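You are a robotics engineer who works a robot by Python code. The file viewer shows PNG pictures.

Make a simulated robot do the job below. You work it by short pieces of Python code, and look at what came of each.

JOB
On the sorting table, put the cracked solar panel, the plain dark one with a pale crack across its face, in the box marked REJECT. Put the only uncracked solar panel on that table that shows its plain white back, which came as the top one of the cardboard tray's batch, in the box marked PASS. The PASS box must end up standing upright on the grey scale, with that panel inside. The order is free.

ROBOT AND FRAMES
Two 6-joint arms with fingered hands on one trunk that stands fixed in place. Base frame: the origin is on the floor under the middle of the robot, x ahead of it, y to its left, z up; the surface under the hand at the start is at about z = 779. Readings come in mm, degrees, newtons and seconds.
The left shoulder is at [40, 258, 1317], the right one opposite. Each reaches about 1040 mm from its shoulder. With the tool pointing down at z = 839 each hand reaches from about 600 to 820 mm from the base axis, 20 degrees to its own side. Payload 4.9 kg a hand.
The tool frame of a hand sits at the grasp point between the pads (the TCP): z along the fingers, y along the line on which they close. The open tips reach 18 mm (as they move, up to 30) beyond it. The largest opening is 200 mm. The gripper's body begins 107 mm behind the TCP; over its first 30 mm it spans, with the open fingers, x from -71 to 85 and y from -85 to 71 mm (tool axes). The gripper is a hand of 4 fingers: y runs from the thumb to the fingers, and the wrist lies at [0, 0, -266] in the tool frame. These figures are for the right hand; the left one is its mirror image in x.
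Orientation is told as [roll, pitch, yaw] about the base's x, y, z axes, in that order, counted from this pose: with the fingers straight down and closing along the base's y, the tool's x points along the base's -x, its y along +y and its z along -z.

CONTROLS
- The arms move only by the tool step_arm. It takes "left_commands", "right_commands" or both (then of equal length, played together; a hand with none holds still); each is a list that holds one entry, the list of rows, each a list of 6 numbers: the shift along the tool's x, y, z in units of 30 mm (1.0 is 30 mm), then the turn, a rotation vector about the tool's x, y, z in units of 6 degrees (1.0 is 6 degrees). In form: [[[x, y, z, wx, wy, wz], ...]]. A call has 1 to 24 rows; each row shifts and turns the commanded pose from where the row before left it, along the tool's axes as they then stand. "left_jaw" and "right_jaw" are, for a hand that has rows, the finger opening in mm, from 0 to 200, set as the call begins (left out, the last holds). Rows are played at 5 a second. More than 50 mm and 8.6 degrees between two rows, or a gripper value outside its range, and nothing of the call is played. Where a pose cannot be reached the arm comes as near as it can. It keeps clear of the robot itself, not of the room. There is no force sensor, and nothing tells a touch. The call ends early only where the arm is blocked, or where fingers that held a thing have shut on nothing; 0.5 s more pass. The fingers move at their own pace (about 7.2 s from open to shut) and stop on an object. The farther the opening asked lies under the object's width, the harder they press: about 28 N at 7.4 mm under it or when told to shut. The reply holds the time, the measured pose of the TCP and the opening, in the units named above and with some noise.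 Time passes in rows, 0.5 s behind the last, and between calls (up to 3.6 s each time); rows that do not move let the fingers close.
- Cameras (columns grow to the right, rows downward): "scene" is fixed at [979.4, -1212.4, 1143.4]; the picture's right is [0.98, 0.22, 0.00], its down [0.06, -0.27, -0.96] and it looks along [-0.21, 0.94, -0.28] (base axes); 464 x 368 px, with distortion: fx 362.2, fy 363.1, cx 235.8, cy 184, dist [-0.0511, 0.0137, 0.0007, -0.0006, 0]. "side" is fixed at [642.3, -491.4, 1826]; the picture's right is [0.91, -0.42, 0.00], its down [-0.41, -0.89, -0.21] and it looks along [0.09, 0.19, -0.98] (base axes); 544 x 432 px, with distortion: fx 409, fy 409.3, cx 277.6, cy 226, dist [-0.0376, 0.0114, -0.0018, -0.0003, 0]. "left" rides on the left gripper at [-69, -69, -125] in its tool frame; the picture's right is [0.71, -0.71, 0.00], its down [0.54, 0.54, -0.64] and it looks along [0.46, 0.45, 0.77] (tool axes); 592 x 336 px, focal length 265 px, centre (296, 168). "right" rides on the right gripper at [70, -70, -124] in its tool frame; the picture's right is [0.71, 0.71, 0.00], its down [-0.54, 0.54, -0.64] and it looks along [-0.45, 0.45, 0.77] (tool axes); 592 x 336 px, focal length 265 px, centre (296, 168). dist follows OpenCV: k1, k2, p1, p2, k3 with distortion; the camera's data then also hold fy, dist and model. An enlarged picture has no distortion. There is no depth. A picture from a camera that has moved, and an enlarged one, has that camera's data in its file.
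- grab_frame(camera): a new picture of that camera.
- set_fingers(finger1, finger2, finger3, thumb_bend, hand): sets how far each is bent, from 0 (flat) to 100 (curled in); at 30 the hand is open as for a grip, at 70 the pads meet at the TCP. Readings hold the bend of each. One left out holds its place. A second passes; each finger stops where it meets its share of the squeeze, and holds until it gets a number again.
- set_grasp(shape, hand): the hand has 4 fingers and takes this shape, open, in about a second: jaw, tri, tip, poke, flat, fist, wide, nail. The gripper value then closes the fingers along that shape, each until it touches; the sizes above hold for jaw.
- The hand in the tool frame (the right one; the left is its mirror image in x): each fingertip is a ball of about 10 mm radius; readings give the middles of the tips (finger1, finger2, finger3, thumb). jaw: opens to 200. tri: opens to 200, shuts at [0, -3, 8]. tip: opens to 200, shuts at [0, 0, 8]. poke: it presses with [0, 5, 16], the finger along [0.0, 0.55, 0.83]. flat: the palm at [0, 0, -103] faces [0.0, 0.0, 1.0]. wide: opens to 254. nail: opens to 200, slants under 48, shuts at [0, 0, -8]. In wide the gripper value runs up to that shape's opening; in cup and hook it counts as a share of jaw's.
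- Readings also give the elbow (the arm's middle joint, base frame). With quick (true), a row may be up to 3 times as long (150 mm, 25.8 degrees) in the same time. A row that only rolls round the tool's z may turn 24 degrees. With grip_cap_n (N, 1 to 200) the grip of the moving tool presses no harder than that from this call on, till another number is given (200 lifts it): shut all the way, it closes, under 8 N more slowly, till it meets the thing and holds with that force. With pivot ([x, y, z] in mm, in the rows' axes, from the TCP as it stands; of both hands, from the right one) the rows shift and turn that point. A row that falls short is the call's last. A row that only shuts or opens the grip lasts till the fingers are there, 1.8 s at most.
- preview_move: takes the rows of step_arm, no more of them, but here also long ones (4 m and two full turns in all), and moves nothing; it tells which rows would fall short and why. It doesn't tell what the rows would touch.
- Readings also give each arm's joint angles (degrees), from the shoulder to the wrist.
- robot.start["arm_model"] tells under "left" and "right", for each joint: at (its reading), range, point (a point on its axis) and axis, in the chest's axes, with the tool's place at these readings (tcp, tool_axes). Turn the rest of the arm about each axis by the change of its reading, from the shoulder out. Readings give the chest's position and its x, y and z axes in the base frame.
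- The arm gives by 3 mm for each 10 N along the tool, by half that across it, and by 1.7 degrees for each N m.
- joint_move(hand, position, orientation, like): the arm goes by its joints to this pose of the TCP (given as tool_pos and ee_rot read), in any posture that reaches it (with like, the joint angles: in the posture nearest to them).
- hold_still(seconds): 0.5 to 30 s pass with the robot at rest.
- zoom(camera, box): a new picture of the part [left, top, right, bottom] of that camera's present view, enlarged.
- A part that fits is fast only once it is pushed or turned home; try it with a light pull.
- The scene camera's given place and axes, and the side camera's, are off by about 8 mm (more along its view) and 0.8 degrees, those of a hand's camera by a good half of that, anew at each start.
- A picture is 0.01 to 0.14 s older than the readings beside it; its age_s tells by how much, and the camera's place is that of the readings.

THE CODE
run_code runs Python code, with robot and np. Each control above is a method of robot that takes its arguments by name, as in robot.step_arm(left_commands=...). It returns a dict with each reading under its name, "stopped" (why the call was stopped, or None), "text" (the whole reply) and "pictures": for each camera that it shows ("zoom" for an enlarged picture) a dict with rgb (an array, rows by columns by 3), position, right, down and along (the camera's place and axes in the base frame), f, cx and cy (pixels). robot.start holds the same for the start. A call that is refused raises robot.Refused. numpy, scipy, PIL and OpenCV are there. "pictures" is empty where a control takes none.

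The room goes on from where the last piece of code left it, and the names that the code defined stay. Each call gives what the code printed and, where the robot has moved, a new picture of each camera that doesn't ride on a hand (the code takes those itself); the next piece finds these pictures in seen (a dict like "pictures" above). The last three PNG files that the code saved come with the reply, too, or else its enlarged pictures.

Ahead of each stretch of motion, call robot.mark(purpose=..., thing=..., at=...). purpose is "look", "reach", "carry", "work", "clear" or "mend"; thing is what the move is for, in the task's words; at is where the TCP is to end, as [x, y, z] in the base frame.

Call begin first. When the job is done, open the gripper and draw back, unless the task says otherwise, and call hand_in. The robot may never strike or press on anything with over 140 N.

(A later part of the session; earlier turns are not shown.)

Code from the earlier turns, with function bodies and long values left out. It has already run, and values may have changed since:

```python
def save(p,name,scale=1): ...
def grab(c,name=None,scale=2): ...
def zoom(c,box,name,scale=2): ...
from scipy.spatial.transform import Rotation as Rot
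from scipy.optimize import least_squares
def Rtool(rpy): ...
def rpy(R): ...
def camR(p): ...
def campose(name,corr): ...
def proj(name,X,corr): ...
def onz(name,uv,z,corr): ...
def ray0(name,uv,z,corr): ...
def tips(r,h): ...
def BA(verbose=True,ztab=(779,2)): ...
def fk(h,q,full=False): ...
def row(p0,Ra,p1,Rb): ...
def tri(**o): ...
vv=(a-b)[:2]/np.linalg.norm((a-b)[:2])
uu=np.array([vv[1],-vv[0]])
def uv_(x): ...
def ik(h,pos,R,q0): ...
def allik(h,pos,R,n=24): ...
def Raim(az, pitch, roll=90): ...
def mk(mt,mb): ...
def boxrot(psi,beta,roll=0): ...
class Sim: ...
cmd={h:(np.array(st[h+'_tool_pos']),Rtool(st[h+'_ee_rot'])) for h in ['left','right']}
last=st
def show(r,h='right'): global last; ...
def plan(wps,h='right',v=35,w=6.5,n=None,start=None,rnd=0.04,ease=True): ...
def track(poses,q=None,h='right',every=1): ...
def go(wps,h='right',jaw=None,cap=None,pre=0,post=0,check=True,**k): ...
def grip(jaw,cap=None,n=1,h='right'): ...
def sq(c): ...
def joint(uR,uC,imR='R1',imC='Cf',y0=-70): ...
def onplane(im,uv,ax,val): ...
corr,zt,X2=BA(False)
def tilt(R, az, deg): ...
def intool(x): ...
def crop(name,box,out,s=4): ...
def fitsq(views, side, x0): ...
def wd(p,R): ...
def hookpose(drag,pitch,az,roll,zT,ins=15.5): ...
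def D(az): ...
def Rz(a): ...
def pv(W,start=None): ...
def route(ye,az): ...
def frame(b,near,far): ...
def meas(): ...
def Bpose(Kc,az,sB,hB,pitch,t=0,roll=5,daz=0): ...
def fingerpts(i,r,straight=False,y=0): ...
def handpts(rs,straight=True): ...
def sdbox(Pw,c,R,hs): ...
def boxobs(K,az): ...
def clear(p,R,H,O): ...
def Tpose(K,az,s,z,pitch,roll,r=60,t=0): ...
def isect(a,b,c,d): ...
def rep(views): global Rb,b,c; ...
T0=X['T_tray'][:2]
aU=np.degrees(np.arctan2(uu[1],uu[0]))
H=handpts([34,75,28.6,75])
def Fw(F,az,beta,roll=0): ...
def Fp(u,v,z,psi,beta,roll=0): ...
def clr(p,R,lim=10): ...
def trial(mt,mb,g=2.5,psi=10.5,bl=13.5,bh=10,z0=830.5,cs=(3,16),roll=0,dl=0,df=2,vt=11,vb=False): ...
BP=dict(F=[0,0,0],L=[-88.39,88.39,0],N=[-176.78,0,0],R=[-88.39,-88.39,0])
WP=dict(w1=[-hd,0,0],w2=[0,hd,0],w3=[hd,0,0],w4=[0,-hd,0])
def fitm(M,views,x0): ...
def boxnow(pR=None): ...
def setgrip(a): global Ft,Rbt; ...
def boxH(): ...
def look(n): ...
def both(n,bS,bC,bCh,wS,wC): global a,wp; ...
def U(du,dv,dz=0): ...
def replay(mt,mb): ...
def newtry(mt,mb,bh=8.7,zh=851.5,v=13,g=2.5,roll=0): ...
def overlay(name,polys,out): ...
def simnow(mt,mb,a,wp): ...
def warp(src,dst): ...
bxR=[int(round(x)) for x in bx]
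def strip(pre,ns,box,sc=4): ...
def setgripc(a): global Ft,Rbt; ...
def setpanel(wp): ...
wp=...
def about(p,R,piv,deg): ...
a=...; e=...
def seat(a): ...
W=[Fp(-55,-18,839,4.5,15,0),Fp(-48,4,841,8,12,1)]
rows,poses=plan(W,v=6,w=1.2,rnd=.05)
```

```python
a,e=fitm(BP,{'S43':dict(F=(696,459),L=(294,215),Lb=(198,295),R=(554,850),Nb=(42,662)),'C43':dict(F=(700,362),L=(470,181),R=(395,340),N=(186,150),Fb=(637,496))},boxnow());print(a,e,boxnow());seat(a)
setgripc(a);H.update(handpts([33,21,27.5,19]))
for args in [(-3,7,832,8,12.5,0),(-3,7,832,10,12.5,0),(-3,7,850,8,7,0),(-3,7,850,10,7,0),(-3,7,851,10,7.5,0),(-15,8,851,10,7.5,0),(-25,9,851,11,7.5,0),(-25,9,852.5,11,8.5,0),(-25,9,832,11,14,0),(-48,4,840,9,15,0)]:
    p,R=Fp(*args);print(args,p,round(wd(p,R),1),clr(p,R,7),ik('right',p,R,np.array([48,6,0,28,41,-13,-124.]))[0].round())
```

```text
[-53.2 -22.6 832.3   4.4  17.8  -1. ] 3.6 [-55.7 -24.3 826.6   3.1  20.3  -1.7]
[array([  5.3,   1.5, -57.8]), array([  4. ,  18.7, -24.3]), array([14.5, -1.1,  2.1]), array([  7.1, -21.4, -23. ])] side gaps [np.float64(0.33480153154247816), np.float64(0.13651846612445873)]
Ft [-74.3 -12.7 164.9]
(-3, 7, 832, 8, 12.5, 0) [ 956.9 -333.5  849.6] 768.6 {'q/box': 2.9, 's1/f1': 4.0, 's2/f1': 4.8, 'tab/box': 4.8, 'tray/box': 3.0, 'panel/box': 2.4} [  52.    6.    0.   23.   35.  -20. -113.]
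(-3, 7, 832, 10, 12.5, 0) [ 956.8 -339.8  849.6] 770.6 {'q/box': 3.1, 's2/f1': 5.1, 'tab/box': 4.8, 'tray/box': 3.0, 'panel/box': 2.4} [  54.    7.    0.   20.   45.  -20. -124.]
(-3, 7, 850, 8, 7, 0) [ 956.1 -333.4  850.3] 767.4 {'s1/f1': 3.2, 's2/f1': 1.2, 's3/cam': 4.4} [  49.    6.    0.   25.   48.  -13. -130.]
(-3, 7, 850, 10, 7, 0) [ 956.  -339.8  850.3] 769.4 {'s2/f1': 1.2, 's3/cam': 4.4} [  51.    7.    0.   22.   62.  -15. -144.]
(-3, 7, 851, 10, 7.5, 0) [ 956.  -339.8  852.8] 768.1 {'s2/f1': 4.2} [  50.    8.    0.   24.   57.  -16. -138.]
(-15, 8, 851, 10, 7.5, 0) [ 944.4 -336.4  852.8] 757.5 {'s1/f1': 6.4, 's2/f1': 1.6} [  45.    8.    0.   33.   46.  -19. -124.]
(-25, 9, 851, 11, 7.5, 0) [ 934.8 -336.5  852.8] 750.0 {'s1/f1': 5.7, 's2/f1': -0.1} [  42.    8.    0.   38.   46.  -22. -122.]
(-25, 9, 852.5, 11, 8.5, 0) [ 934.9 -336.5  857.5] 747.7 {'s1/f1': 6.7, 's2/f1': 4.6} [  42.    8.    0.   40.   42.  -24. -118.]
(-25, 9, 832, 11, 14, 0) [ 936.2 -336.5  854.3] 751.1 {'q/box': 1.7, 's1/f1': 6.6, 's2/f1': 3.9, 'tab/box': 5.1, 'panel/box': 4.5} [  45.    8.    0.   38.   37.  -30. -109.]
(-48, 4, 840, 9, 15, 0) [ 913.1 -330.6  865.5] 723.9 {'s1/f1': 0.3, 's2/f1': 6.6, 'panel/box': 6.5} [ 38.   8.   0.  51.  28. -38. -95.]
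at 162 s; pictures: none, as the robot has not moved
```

```python
W=[Fp(-44,-9,835.5,8,16,-.3),Fp(-27,4,834.5,10.3,14,0),Fp(-5,7.3,833,9.2,12.4,0)]
rows,poses=plan(W,v=5,w=.9,rnd=.06)
for p,R in poses[1::2]: print(boxnow((p,R)),clr(p,R,5))
robot.mark(purpose="reach",thing="white-backed solar panel, with the corner of the PASS box",at=[float(x) for x in W[-1][0]])
if min(v for p,R in poses for k,v in {**clr(p,R,7),'x':9}.items() if k[0] in 'sxq')>2:
    go(W,v=5,w=.9,rnd=.06);print(boxnow());look(44)
```

```text
[-50.7 -19.1 833.1   5.4  17.3  -0.8] {}
[-46.6 -12.9 834.5   7.   16.5  -0.5] {}
[-40.9  -6.8 835.2   8.4  15.7  -0.2] {}
[-32.8  -0.5 834.8   9.5  14.7  -0.1] {'panel/box': 2.6}
[-24.2   4.1 834.3  10.1  13.8  -0. ] {'q/box': 4.4, 'panel/box': 1.5}
[-15.    5.8 833.7   9.7  13.1  -0. ] {'q/box': 4.1, 'panel/box': 1.6}
[ -6.9   7.  833.1   9.3  12.5  -0. ] {'q/box': 4.1, 'panel/box': 1.7}
t 165.4 stop None pos [957.4, -335.2, 851.4] rot [1.0, -60.5, 2.2] gap 27.0 bend [57.0, 66.0, 63.0, 67.0]
  q [52.1, 6.9, 0.0, 23.0, 39.7, -20.2, -118.4] tips [[32.3, 4.6, 18.9], [0.6, 17.8, 9.4], [-27.5, 0.1, 9.8], [-0.2, -17.8, 8.9]]
  cmd [ 954.9 -336.6  850.3] [  0.8 -60.3   2.4]
   ["right joints allow a turn about the tool's z of: [290.0, -50.0]"]
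[ -2.7   8.9 834.7   9.2  12.2   0.1]
S44 (435, 544, 3) 2433.5 -587.1 528.5
C44 (374, 464, 3) 2049.6 -523.6 15.7
Ch44 (374, 464, 3) 1389.9 2.8 75.1
at 165 s; pictures: scene, side, S44.png, C44.png, Ch44.png
```

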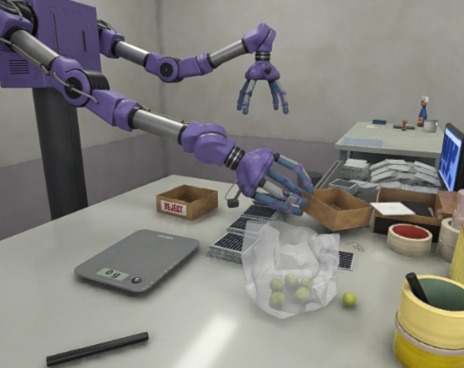

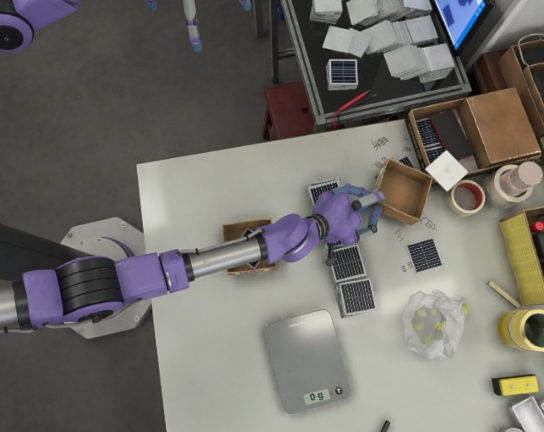

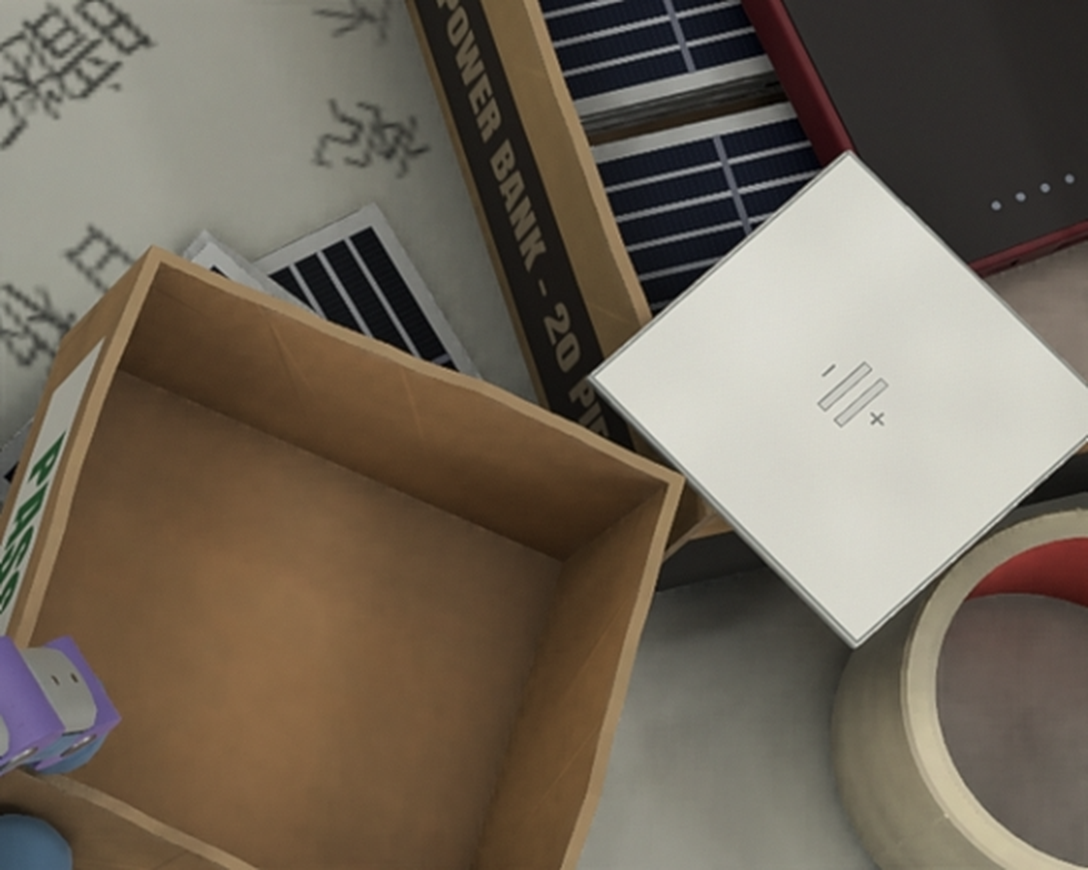

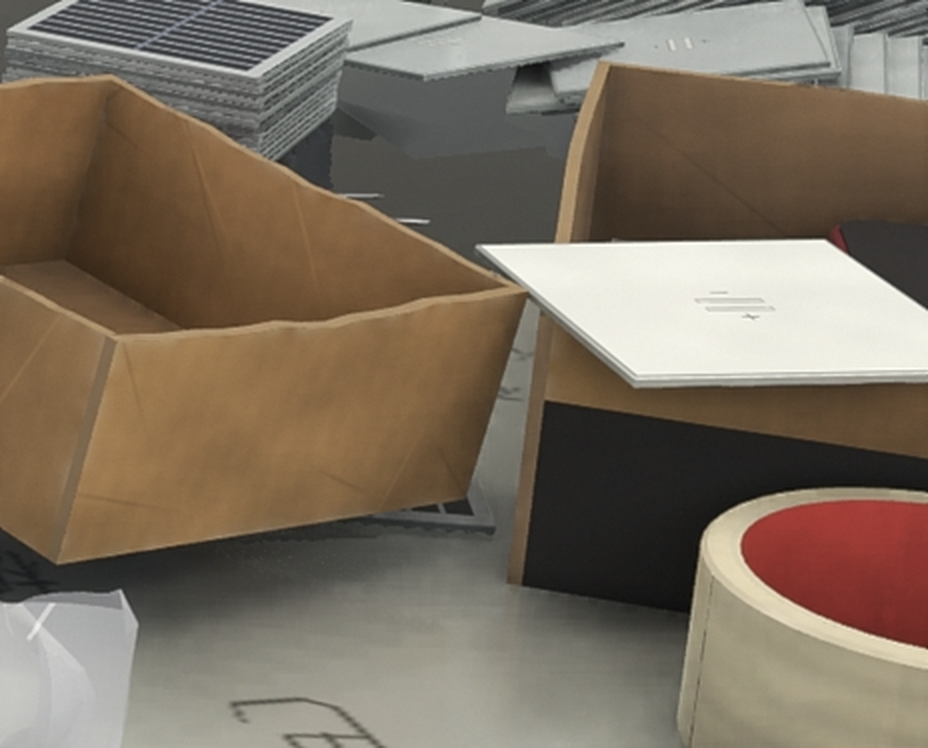

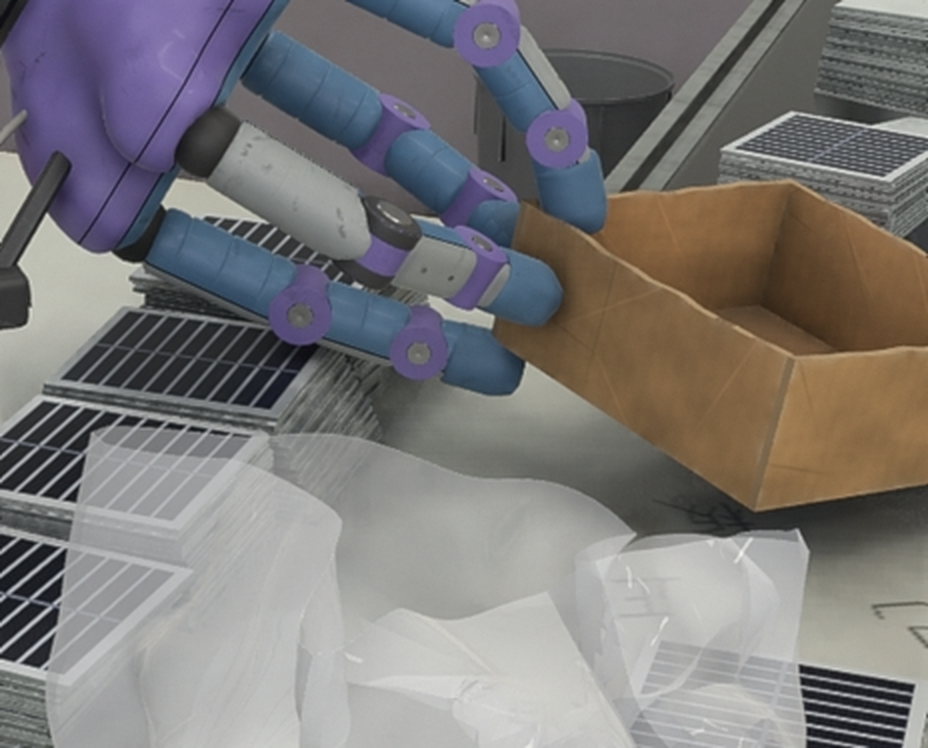

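```python
zoom('side',[405,125,505,205],'S44b');zoom('scene',[355,180,435,244],'C44b');zoom('right',bxR,'Rz44')
a,e=fitm(BP,{'S44':dict(F=(685,477),L=(152,246),Lb=(58,350)),'C44':dict(F=(528,289),L=(113,75),R=(117,335),Fb=(467,500),Rb=(58,565)),'Ch44':dict(N=(520,201))},boxnow());print(a,e,boxnow());seat(a)
wp,e=fitm(WP,{'S44':dict(w1=(589,376),w2=(849,150),w4=(857,646)),'C44':dict(w1=(475,245),w2=(828,239),w4=(635,378))},wp);print(wp,e)
```

```text
S44b (435, 544, 3) 2174.6 -680.2 544.2
C44b (374, 464, 3) 2032.8 -673.0 28.1
Rz44 (336, 592, 3) 523.0 258.5 233.1
[ -3.2   8.2 842.7   9.9   8.9   0.2] 5.3 [ -2.7   8.9 834.7   9.2  12.2   0.1]
[array([  3.7,   2.9, -56.2]), array([  4.8,  16.5, -23.3]), array([16.5, -0. ,  3. ]), array([  7.6, -19. , -22.1])] side gaps [np.float64(-1.7025169654326984), np.float64(-1.955603249518422)]
[ 37.4  17.9 842.4 -17.7  -0.    0.2] 2.5
at 165 s; pictures: S44b.png, C44b.png, Rz44.png
```

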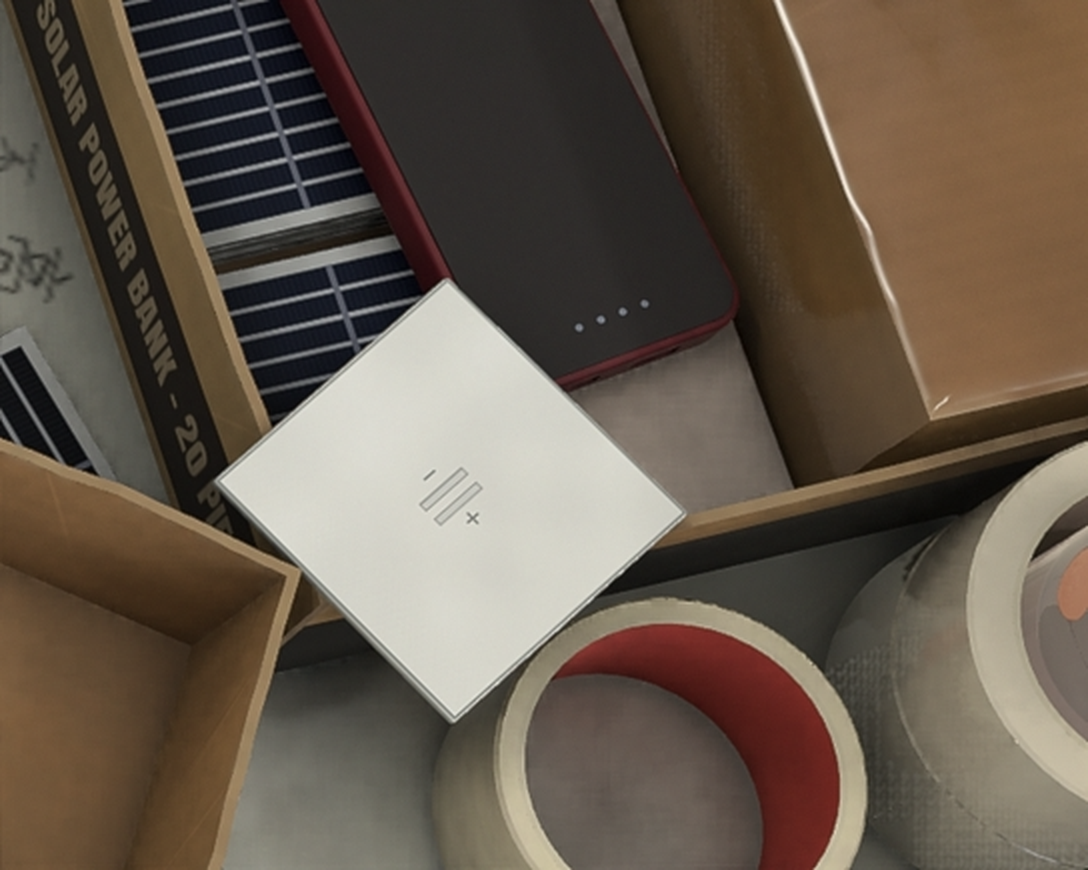

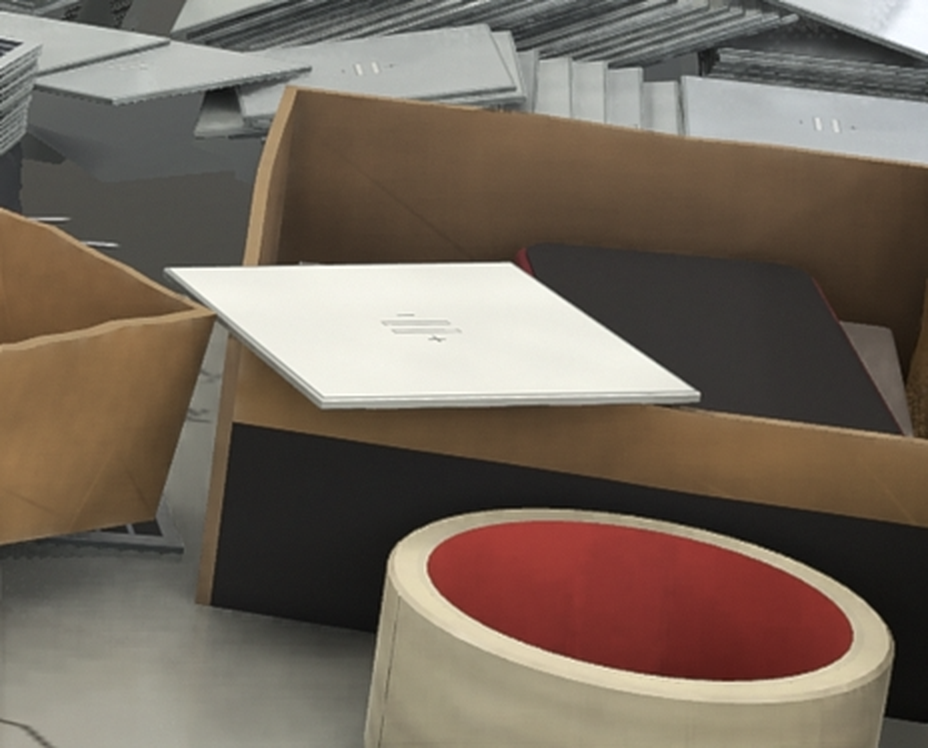

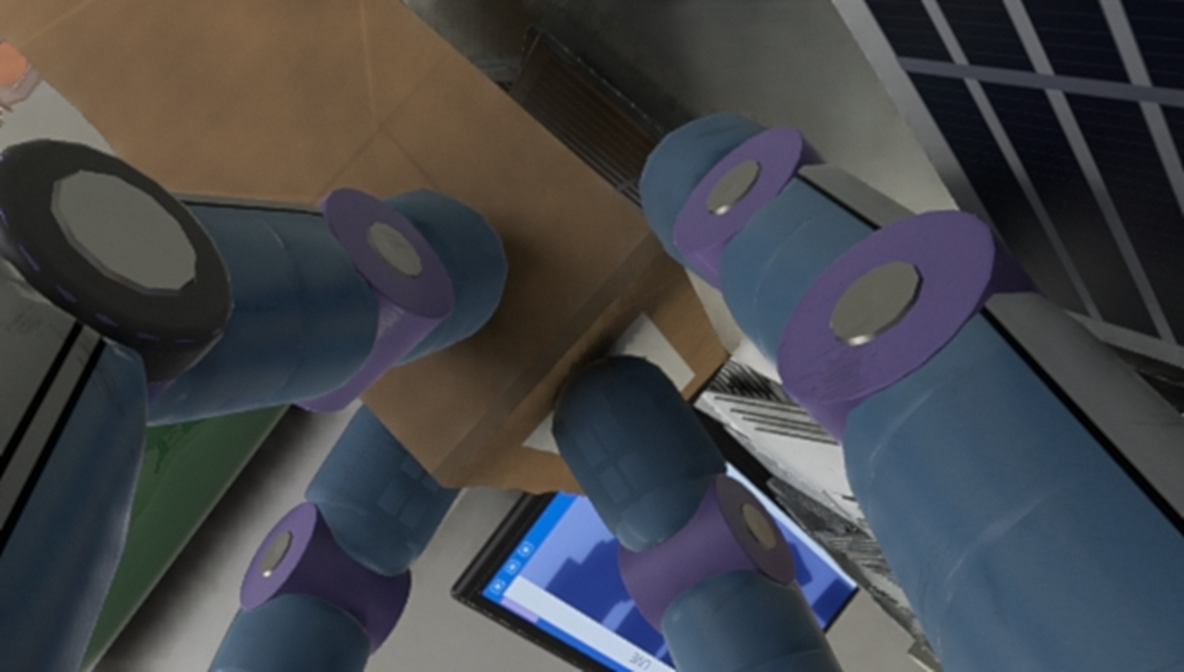

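```python
wp,e=fitm(WP,{'S44':dict(w1=(589,376),w2=(849,150),w4=(857,646)),'C44':dict(w1=(475,245),w2=(828,239),w4=(635,378)),'S44b':dict(w1=(216,482),w2=(447,278),w3=(689,512),w4=(455,721)),'C44b':dict(w1=(165,268),w2=(513,262),w3=(701,392),w4=(322,399))},wp);print(wp,e);setpanel(wp)
def corners(wp): return np.array([wp[:3]+Rot.from_euler('ZYX',wp[3:],degrees=True).apply(WP[k]) for k in WP])
print(corners(wp))
setgripc(a);H.update(handpts([33,18,27.5,18]))
def B2F(b):
    b=np.array(b,float);return np.array([*(b[:3]+Rot.from_euler('ZYX',b[3:],degrees=True).apply([0,0,50])),*b[3:]])
def F2B(b):
    b=np.array(b,float);return np.array([*(b[:3]-Rot.from_euler('ZYX',b[3:],degrees=True).apply([0,0,50])),*b[3:]])
def Bp(*b): return Fp(*B2F(b))
ZR=839.8
def arc(l,th,zr=ZR): t=np.radians(th);return -l*np.cos(t)-2.2*np.sin(t),zr-l*np.sin(t)+2.2*np.cos(t)
def sgo(s,b,T=.6): return s.go(T=T,**dict(zip(['u','v','z','psi','beta','roll'],B2F(b))))
def press(mt,mb,path,w0=None,vb=False,psi=7,beta=9):
    w0=np.array(wp if w0 is None else w0,float);w0[2]=841.25;w0[4:]=0
    s=simnow(mt,mb,B2F([-path[0][0],path[0][2],845,psi,beta,0]),w0);L=[]
    for l,th,v in path:
        u,z=arc(l,th);L.append(sgo(s,[u,v,z,psi,beta,0])[[0,1,3,4]])
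    return np.array(L)
path=[(8.5,20,32),(8.5,45,32),(14,39,32),(20.5,32,32),(20.5,15,32),(20.5,-8,32)]
for mt,mb in [(.25,.25),(.3,.3),(.4,.4),(.6,.6),(.3,.4),(.4,.3),(.5,.35),(.6,.4),(.8,.5),(1,.6)]:
    L=press(mt,mb,path);print(mt,mb,L[1],L[2],L[3],L[-1])
```

```text
[ 37.5  17.8 842.5 -17.7  -0.2   0.2] 2.4
[[-15.9  34.8 842.3]
 [ 54.5  71.2 842.6]
 [ 90.9   0.8 842.6]
 [ 20.5 -35.6 842.3]]
Ft [-83.7 -12.2 161.8]
0.25 0.25 [25.5 17.3 -9.7 44.9] [-17.   -8.8 -96.2  48.5] [-16.7  -8.9 -93.1  48.2] [ -8.4 -20.6 -85.   54.8]
0.3 0.3 [25.6 17.4 -9.5 44.9] [-18.7  -5.3 -91.7  47.8] [-18.6  -5.5 -87.9  47.2] [-10.  -16.3 -75.5  57. ]
0.4 0.4 [25.6 17.5 -9.4 44.9] [ 18.4   7.9 -28.9  39. ] [-19.9   1.1 -82.6  48.2] [-19.9   1.1 -82.5  48.2]
0.6 0.6 [25.7 17.6 -9.2 44.9] [ 22.   14.2 -17.3  39. ] [ 18.6  13.  -21.7  32. ] [ 22.6  12.9 -24.9   0. ]
0.3 0.4 [25.7 17.1 -9.9 44.9] [-15.6 -11.7 -99.6  49.5] [-15.  -11.7 -96.1  49.3] [ -7.1 -18.9 -82.2  56.7]
0.4 0.3 [25.7 17.5 -9.3 44.9] [ 19.    8.7 -28.7  39. ] [-19.    1.2 -87.   48.4] [-19.1   1.2 -86.9  48.4]
0.5 0.35 [25.7 17.7 -9.1 44.9] [ 24.3  13.7 -18.8  39. ] [ 22.5  11.4 -25.7  32. ] [ 27.2  11.4 -28.5   0. ]
0.6 0.4 [25.8 17.8 -9.  44.9] [ 26.5  17.4 -12.2  39. ] [ 29.1  17.2 -16.4  25.8] [ 33.7  15.3 -22.6   0. ]
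0.8 0.5 [25.8 17.8 -8.9 44.9] [ 26.4  17.6 -11.9  39. ] [ 28.4  17.3 -15.7  27.4] [ 32.8  16.9 -19.4   0. ]
1 0.6 [25.8 17.8 -8.9 44.9] [ 26.4  17.4 -12.1  39. ] [ 29.4  17.1 -16.6  25.1] [ 33.   17.1 -19.    0. ]
at 165 s; pictures: none, as the robot has not moved
```

```python
def pushsim(mt,mb,du=0,dv=0,z=844):
    pth=[(-46.6,-12.9,7,13.3),(-40.9,-6.8,8.4,12.5),(-32.8,-.5,9.5,11.5),(-24.2,4.1,10.1,10.5),(-15,5.8,9.7,9.8),(-5,7.3,9.2,9)]
    s=simnow(mt,mb,[-50,-19,z,5,14,0],np.array([11.1,5.8,841.25,-5.2,0,0]))
    for i,(u,v,ps,b_) in enumerate(pth):
        k=i==len(pth)-1;st=s.go(T=.4,u=u+1.8+(0 if k else du),v=v+.9+(0 if k else dv),psi=ps,beta=b_)
    return st[[0,1,3]]
print('seen',wp[[0,1,3]])
for mb in (.15,.2,.25,.3,.35,.4,.5,.6,.8): print(mb,pushsim(mb,mb),pushsim(mb,mb,0,-2),pushsim(mb,mb,0,2))
```

```text
seen [ 37.5  17.8 -17.7]
0.15 [ 36.7  16.  -21.3] [ 36.6  16.8 -20.1] [ 36.8  15.2 -22.9]
0.2 [ 37.2  15.2 -20.6] [ 37.   16.1 -19.6] [ 37.3  14.1 -22.4]
0.25 [ 37.6  14.5 -20.2] [ 37.4  15.5 -19.1] [ 37.7  13.5 -21.8]
0.3 [ 37.9  13.7 -20.4] [ 37.7  14.8 -19.2] [ 38.1  12.7 -21.8]
0.35 [ 38.2  13.  -20.6] [ 38.   14.2 -19.1] [ 38.4  11.6 -22.2]
0.4 [ 38.5  12.2 -20.9] [ 38.3  13.6 -19.3] [ 38.7  10.7 -22.5]
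0.5 [ 39.1  10.  -22.2] [ 38.8  11.4 -21. ] [ 39.2   8.4 -24.1]
0.6 [ 39.7   7.1 -24.2] [ 39.3   9.3 -22.5] [ 39.6   4.7 -27.2]
0.8 [ 40.1  -2.  -31.3] [ 40.2  -0.  -29.8] [ 40.1  -3.8 -32.4]
at 165 s; pictures: none, as the robot has not moved
```

```python
rng=np.random.default_rng(0)
def stroke(mt,mb,pts,w0=None,sb=0,sn=0,psi=7,beta=9,rel=True):
    w0=np.array(wp if w0 is None else w0,float);w0[2]=841.25;w0[4:]=0
    b=rng.normal(size=3)*sb;s=simnow(mt,mb,B2F([pts[0][0],pts[0][1],848,psi,beta,0]),w0);L=[]
    for q in pts:
        x=np.array(q)+b+rng.normal(size=3)*sn;L.append(sgo(s,[*x,psi,beta,0],T=.3)[[0,1,3,4]])
    if rel: L.append(sgo(s,[x[0],x[1],845,psi,beta,0],T=.6)[[0,1,3,4]])
    return np.array(L)
def line(l,th,v): u,z=arc(l,th);return (u,v,z)
import time;t0=time.time()
for name,pts in dict(a=[line(7,8,31.5),line(9,19,31),line(13,21,30.3),line(17,20,29.5)],b=[line(7,8,31.5),line(9,23,31),line(13,25,30),line(17,23,29)]).items():
    print(name,np.array(pts).round(1).tolist())
    for mt,mb in [(.2,.2),(.25,.25),(.3,.3),(.35,.35),(.3,.25),(.2,.25)]:
        print(mt,mb,stroke(mt,mb,pts)[-1].round(),[stroke(mt,mb,pts,sb=.6,sn=.7)[-1].round().astype(int).tolist() for _ in range(6)])
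print(time.time()-t0)
```

```text
a [[-7.2, 31.5, 841.0], [-9.2, 31.0, 839.0], [-12.9, 30.3, 837.2], [-16.7, 29.5, 836.1]]
0.2 0.2 [ 28.  16. -17.   0.] [[25, 11, -24, 0], [30, 18, -16, 0], [34, 20, -13, 0], [33, 22, -10, 0], [31, 18, -15, 0], [27, 14, -20, 0]]
0.25 0.25 [ 29.  20. -13.   0.] [[30, 18, -17, 0], [30, 21, -11, 0], [27, 16, -18, 0], [28, 19, -12, 0], [30, 17, -16, 0], [27, 15, -19, 0]]
0.3 0.3 [ 30.  21. -11.   0.] [[30, 20, -12, 0], [32, 22, -8, 0], [29, 18, -16, 0], [23, 10, -27, 0], [30, 23, -7, 0], [32, 21, -12, 0]]
0.35 0.35 [ 32.  22. -11.   0.] [[37, 18, -18, 0], [30, 19, -14, 0], [34, 18, -17, 0], [34, 21, -12, 0], [28, 16, -21, 0], [31, 18, -17, 0]]
0.3 0.25 [ 36.  17. -19.   0.] [[36, 18, -19, 0], [34, 15, -22, 0], [36, 17, -20, 0], [36, 18, -19, 0], [36, 17, -20, 0], [32, 17, -17, 0]]
0.2 0.25 [ 27.  17. -16.   0.] [[28, 19, -14, 0], [-26, 3, -82, 44], [27, 14, -21, 0], [27, 18, -13, 0], [25, 15, -18, 0], [26, 20, -11, 0]]
b [[-7.2, 31.5, 841.0], [-9.1, 31.0, 838.3], [-12.7, 30.0, 836.3], [-16.5, 29.0, 835.2]]
0.2 0.2 [ 26.  14. -21.   0.] [[26, 16, -16, 0], [31, 20, -11, 0], [23, 8, -29, 0], [20, 8, -28, 0], [-18, -14, -84, 54], [29, 20, -12, 0]]
0.25 0.25 [ 28.  18. -15.   0.] [[31, 20, -11, 0], [29, 17, -18, 0], [25, 16, -18, 0], [28, 18, -15, 0], [29, 16, -17, 0], [27, 16, -17, 0]]
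0.3 0.3 [ 29.  21. -11.   0.] [[30, 22, -8, 0], [30, 21, -11, 0], [27, 18, -16, 0], [29, 19, -13, 0], [29, 20, -13, 0], [27, 17, -17, 0]]
0.35 0.35 [30. 22. -9.  0.] [[31, 22, -11, 0], [29, 17, -19, 0], [29, 20, -13, 0], [32, 22, -10, 0], [30, 22, -11, 0], [31, 18, -18, 0]]
0.3 0.25 [ 33.  19. -16.   0.] [[31, 17, -19, 0], [34, 15, -23, 0], [36, 18, -17, 0], [35, 16, -23, 0], [32, 19, -15, 0], [31, 18, -16, 0]]
0.2 0.25 [ 26.  14. -20.   0.] [[26, 13, -22, 0], [25, 14, -21, 0], [26, 12, -22, 0], [25, 9, -27, 0], [25, 10, -27, 0], [28, 17, -17, 0]]
7.357185125350952
at 165 s; pictures: none, as the robot has not moved
```

```python
W=[Fp(-8,6,845,9.5,9.5,0),Bp(-14,8,835,7,11,0),Bp(-10,14,852,6,12,0),Bp(-3,31.5,850,5,12,0),Bp(-5.5,31.5,846.5,5,12,0)]
rows,poses=plan(W,v=7,w=1,rnd=.02)
for p,R in poses: print(F2B(boxnow((p,R))),round(wd(p,R)),clr(p,R,6))
track(poses,every=4)
robot.mark(purpose="mend",thing="white-backed solar panel, draw it back to the tray's edge with the box's bottom corner",at=[float(x) for x in W[-1][0]])
go(W,v=7,w=1,rnd=.02);print(F2B(boxnow()))
def look2(n):
    zoom('side',[372,125,482,213],'S%d'%n);zoom('scene',[345,175,420,235],'C%d'%n);zoom('scene',[290,150,390,230],'Ch%d'%n)
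look2(45)
```

```text
[-13.    6.1 794.3   9.7   9.2   0.1] 765 {'panel/box': 3.0}
[-15.7   4.9 796.8   9.4   9.5   0. ] 761 {}
[-15.8   5.2 802.3   9.1   9.8   0. ] 758 {}
[-15.4   5.7 807.9   8.7  10.    0. ] 756 {}
[-15.1   6.2 813.6   8.4  10.2   0. ] 754 {}
[-14.8   6.7 819.3   8.   10.4   0. ] 752 {}
[-14.5   7.1 825.    7.6  10.6   0. ] 750 {}
[-14.2   7.6 830.7   7.3  10.8   0. ] 748 {}
[-13.7   8.5 836.2   6.9  11.1   0. ] 746 {}
[-12.5  10.2 841.1   6.6  11.4   0. ] 746 {}
[-11.4  11.9 846.1   6.3  11.7   0. ] 745 {}
[-10.2  13.8 850.8   6.1  11.9   0. ] 745 {}
[ -8.3  18.3 851.5   5.8  12.    0. ] 747 {}
[ -6.2  23.6 850.9   5.5  12.    0. ] 750 {}
[ -4.1  28.8 850.3   5.2  12.    0. ] 753 {}
[ -4.2  31.3 848.5   5.   12.   -0. ] 754 {}
[ -5.5  31.5 846.5   5.   12.   -0. ] 753 {'panel/box': 4.2}
0 [ 952.9 -336.5  852. ] [  0.7 -60.    2.4] [  50.     7.1    0.    27.    36.2  -22.5 -113.3] 0.0
4 [ 952.  -331.8  874.5] [  0.6 -59.    1.1] [ 47.3   6.5   0.   35.8  26.3 -29.3 -98.9] 0.0
8 [ 955.  -325.6  899.7] [  0.7 -58.1  -0.4] [ 47.1   5.7   0.   40.5  20.9 -34.8 -90.2] 0.0
12 [ 963.6 -313.7  917.8] [  0.8 -57.2  -1.7] [ 49.3   4.3   0.   39.9  16.5 -37.4 -84.8] 0.0
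16 [ 969.2 -299.   912.8] [  0.8 -57.2  -2.4] [ 51.    2.8   0.   36.3  12.1 -35.  -82.2] 0.0
t 169.1 stop None pos [971.0, -296.0, 913.6] rot [1.0, -57.4, -2.4] gap 26.6 bend [57.0, 67.0, 63.0, 67.0]
  q [51.3, 2.7, 0.0, 35.7, 12.2, -34.5, -82.6] tips [[32.3, 4.6, 18.9], [1.3, 18.5, 8.7], [-25.9, -0.1, 9.2], [-0.2, -17.8, 8.9]]
  cmd [ 969.2 -299.   912.8] [  0.8 -57.2  -2.4]
   ["right joints allow a turn about the tool's z of: [250.0, -90.0]"]
[ -4.2  35.6 847.9   5.2  11.8   0.1]
S45 (435, 544, 3) 1987.9 -459.8 496.1
C45 (374, 464, 3) 2180.4 -660.7 59.4
Ch45 (374, 464, 3) 1655.7 -248.2 159.5
at 169 s; pictures: scene, side, S45.png, C45.png, Ch45.png
```

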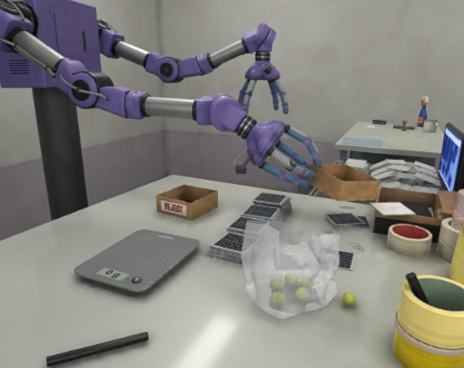

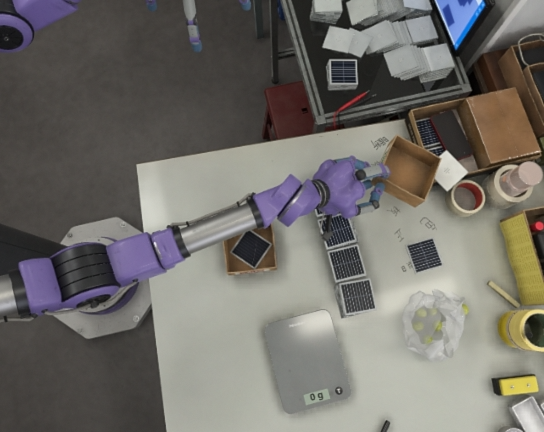

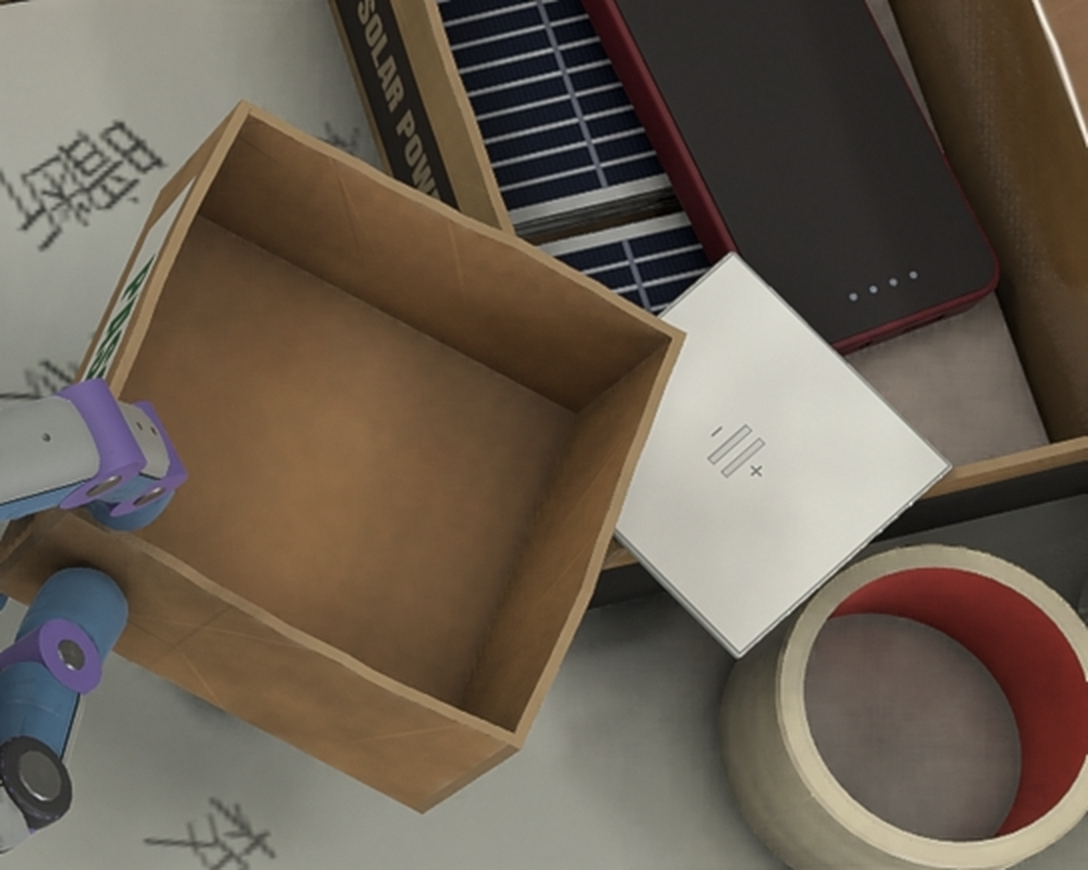

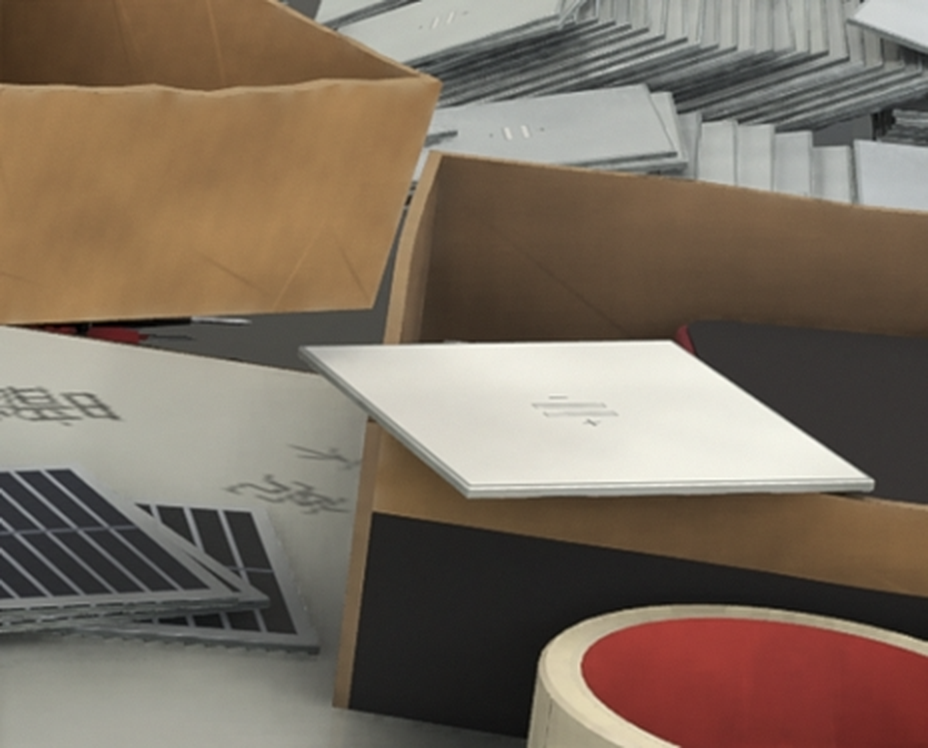

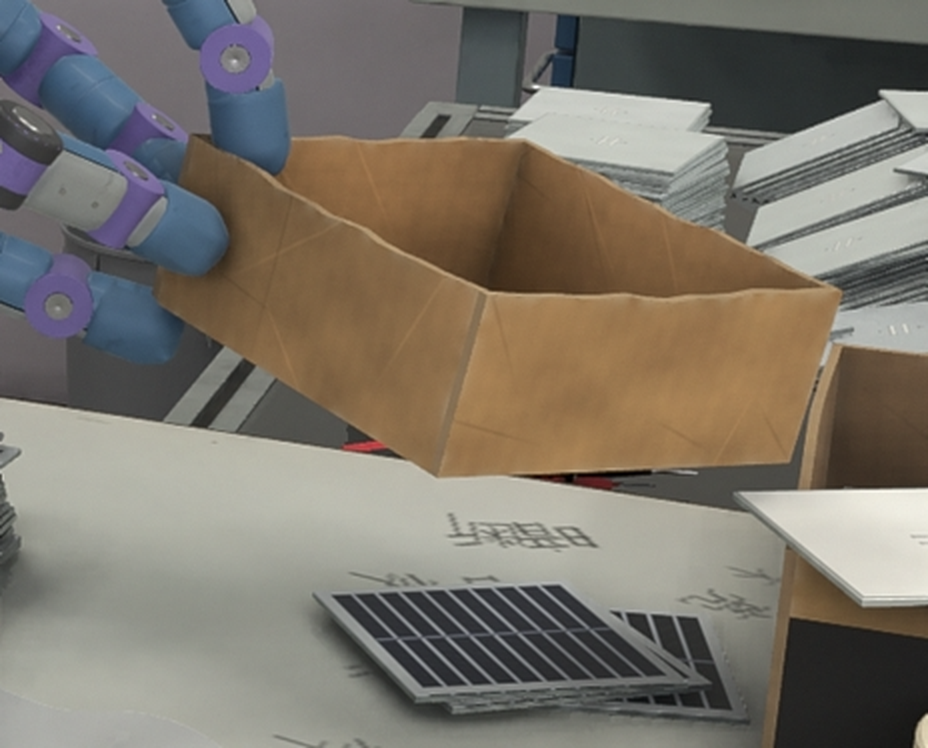

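```python
V45={'S45':dict(F=(688,332),L=(243,98),R=(522,748),Rb=(422,813)),'C45':dict(F=(442,78),Fb=(373,309)),'Ch45':dict(F=(842,289),L=(527,139),R=(485,292),N=(191,133),Fb=(789,462),Rb=(438,478),Nb=(156,303))}
a,e=fitm(BP,V45,boxnow());print(a,e,boxnow());print('vertex',F2B(a),'cmd',F2B(boxnow(cmd['right'])));seat(a)
def w3d(x): return np.array([*(T0+x[0]*uu+x[1]*vv),x[2]])
for im,d in V45.items(): print(im,{k:(proj(im,w3d(a[:3]+Rot.from_euler('ZYX',a[3:],degrees=True).apply(BP[k])),corr)-u).round(1) for k,u in d.items()})
def atv(im,px,v):
    r=least_squares(lambda x:proj(im,w3d([x[0],v,x[1]]),corr)-px,[0,840]);return np.array([r.x[0],v,r.x[1]])
print('vertex from scene',atv('C45',(373,309),F2B(a)[1]),'w1',atv('C45',(299,346),34.8),'T0',atv('C45',(367,421),0))
zoom('right',bxR,'Rz45')
```

```text
[  5.3  34.7 902.9   4.8   9.1  -0.3] 4.4 [  6.   36.4 896.8   5.2  11.8   0.1]
vertex [ -2.6  33.7 853.5   4.8   9.1  -0.3] cmd [ -5.5  31.5 846.5   5.   12.   -0. ]
[array([  0.5,   2. , -55.2]), array([  2.2,  16.1, -22.7]), array([15.2, -1.4,  2.1]), array([  6.4, -19.9, -21.4])] side gaps [np.float64(-0.17795419838920168), np.float64(-0.40515058287606465)]
S45 {'F': array([0.5, 0.4]), 'L': array([-0.2, -0.4]), 'R': array([-2.3,  0.1]), 'Rb': array([ 0.8, -0. ])}
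C45 {'F': array([1.1, 2.2]), 'Fb': array([ 0.6, -2.5])}
Ch45 {'F': array([1.5, 0.7]), 'L': array([-0.7,  1.3]), 'R': array([1.7, 1.3]), 'N': array([-0.7,  1.5]), 'Fb': array([ 1.7, -0.5]), 'Rb': array([-0.6, -1.5]), 'Nb': array([-4.4, -2.6])}
vertex from scene [ -2.6  33.7 852.9] w1 [-16.1  34.8 842.5] T0 [ -0.    0.  840.3]
Rz45 (336, 592, 3) 523.0 258.5 233.1
at 169 s; pictures: Rz45.png
```

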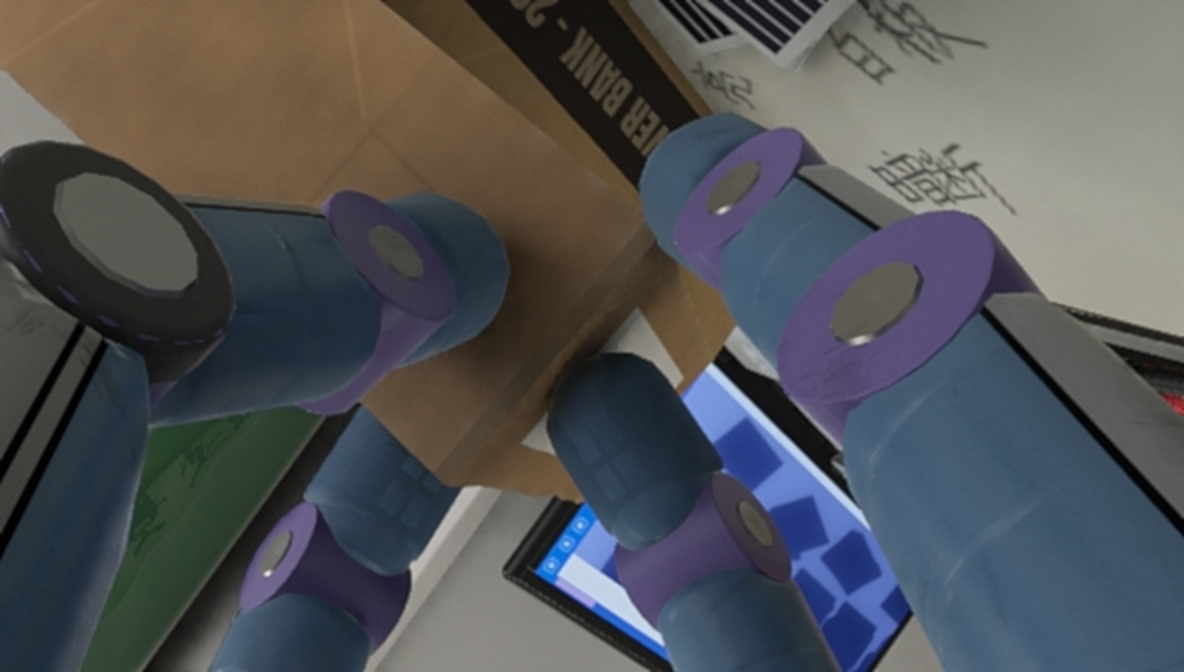

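```python
robot.mark(purpose="mend",thing="PASS box, ease the side fingers",at=[float(x) for x in cmd['right'][0]])
show(robot.set_fingers(finger2=65.5,thumb_bend=65.5,hand='right'))
zoom('right',bxR,'Rz46');zoom('side',[372,125,482,213],'S46');zoom('scene',[290,150,390,230],'Ch46')
```

```text
t 169.9 stop None pos [971.2, -296.2, 913.7] rot [1.1, -57.3, -2.4] gap 30.2 bend [57.0, 65.0, 63.0, 65.0]
  q [51.3, 2.7, 0.0, 35.7, 12.3, -34.5, -82.6] tips [[32.3, 4.6, 18.9], [1.1, 21.5, 8.0], [-25.9, -0.1, 9.2], [0.1, -24.0, 8.4]]
  cmd [ 969.2 -299.   912.8] [  0.8 -57.2  -2.4]
Rz46 (336, 592, 3) 523.0 258.5 233.1
S46 (435, 544, 3) 1987.9 -459.8 496.1
Ch46 (374, 464, 3) 1655.7 -248.2 159.5
at 170 s; pictures: scene, side, Rz46.png, S46.png, Ch46.png
```

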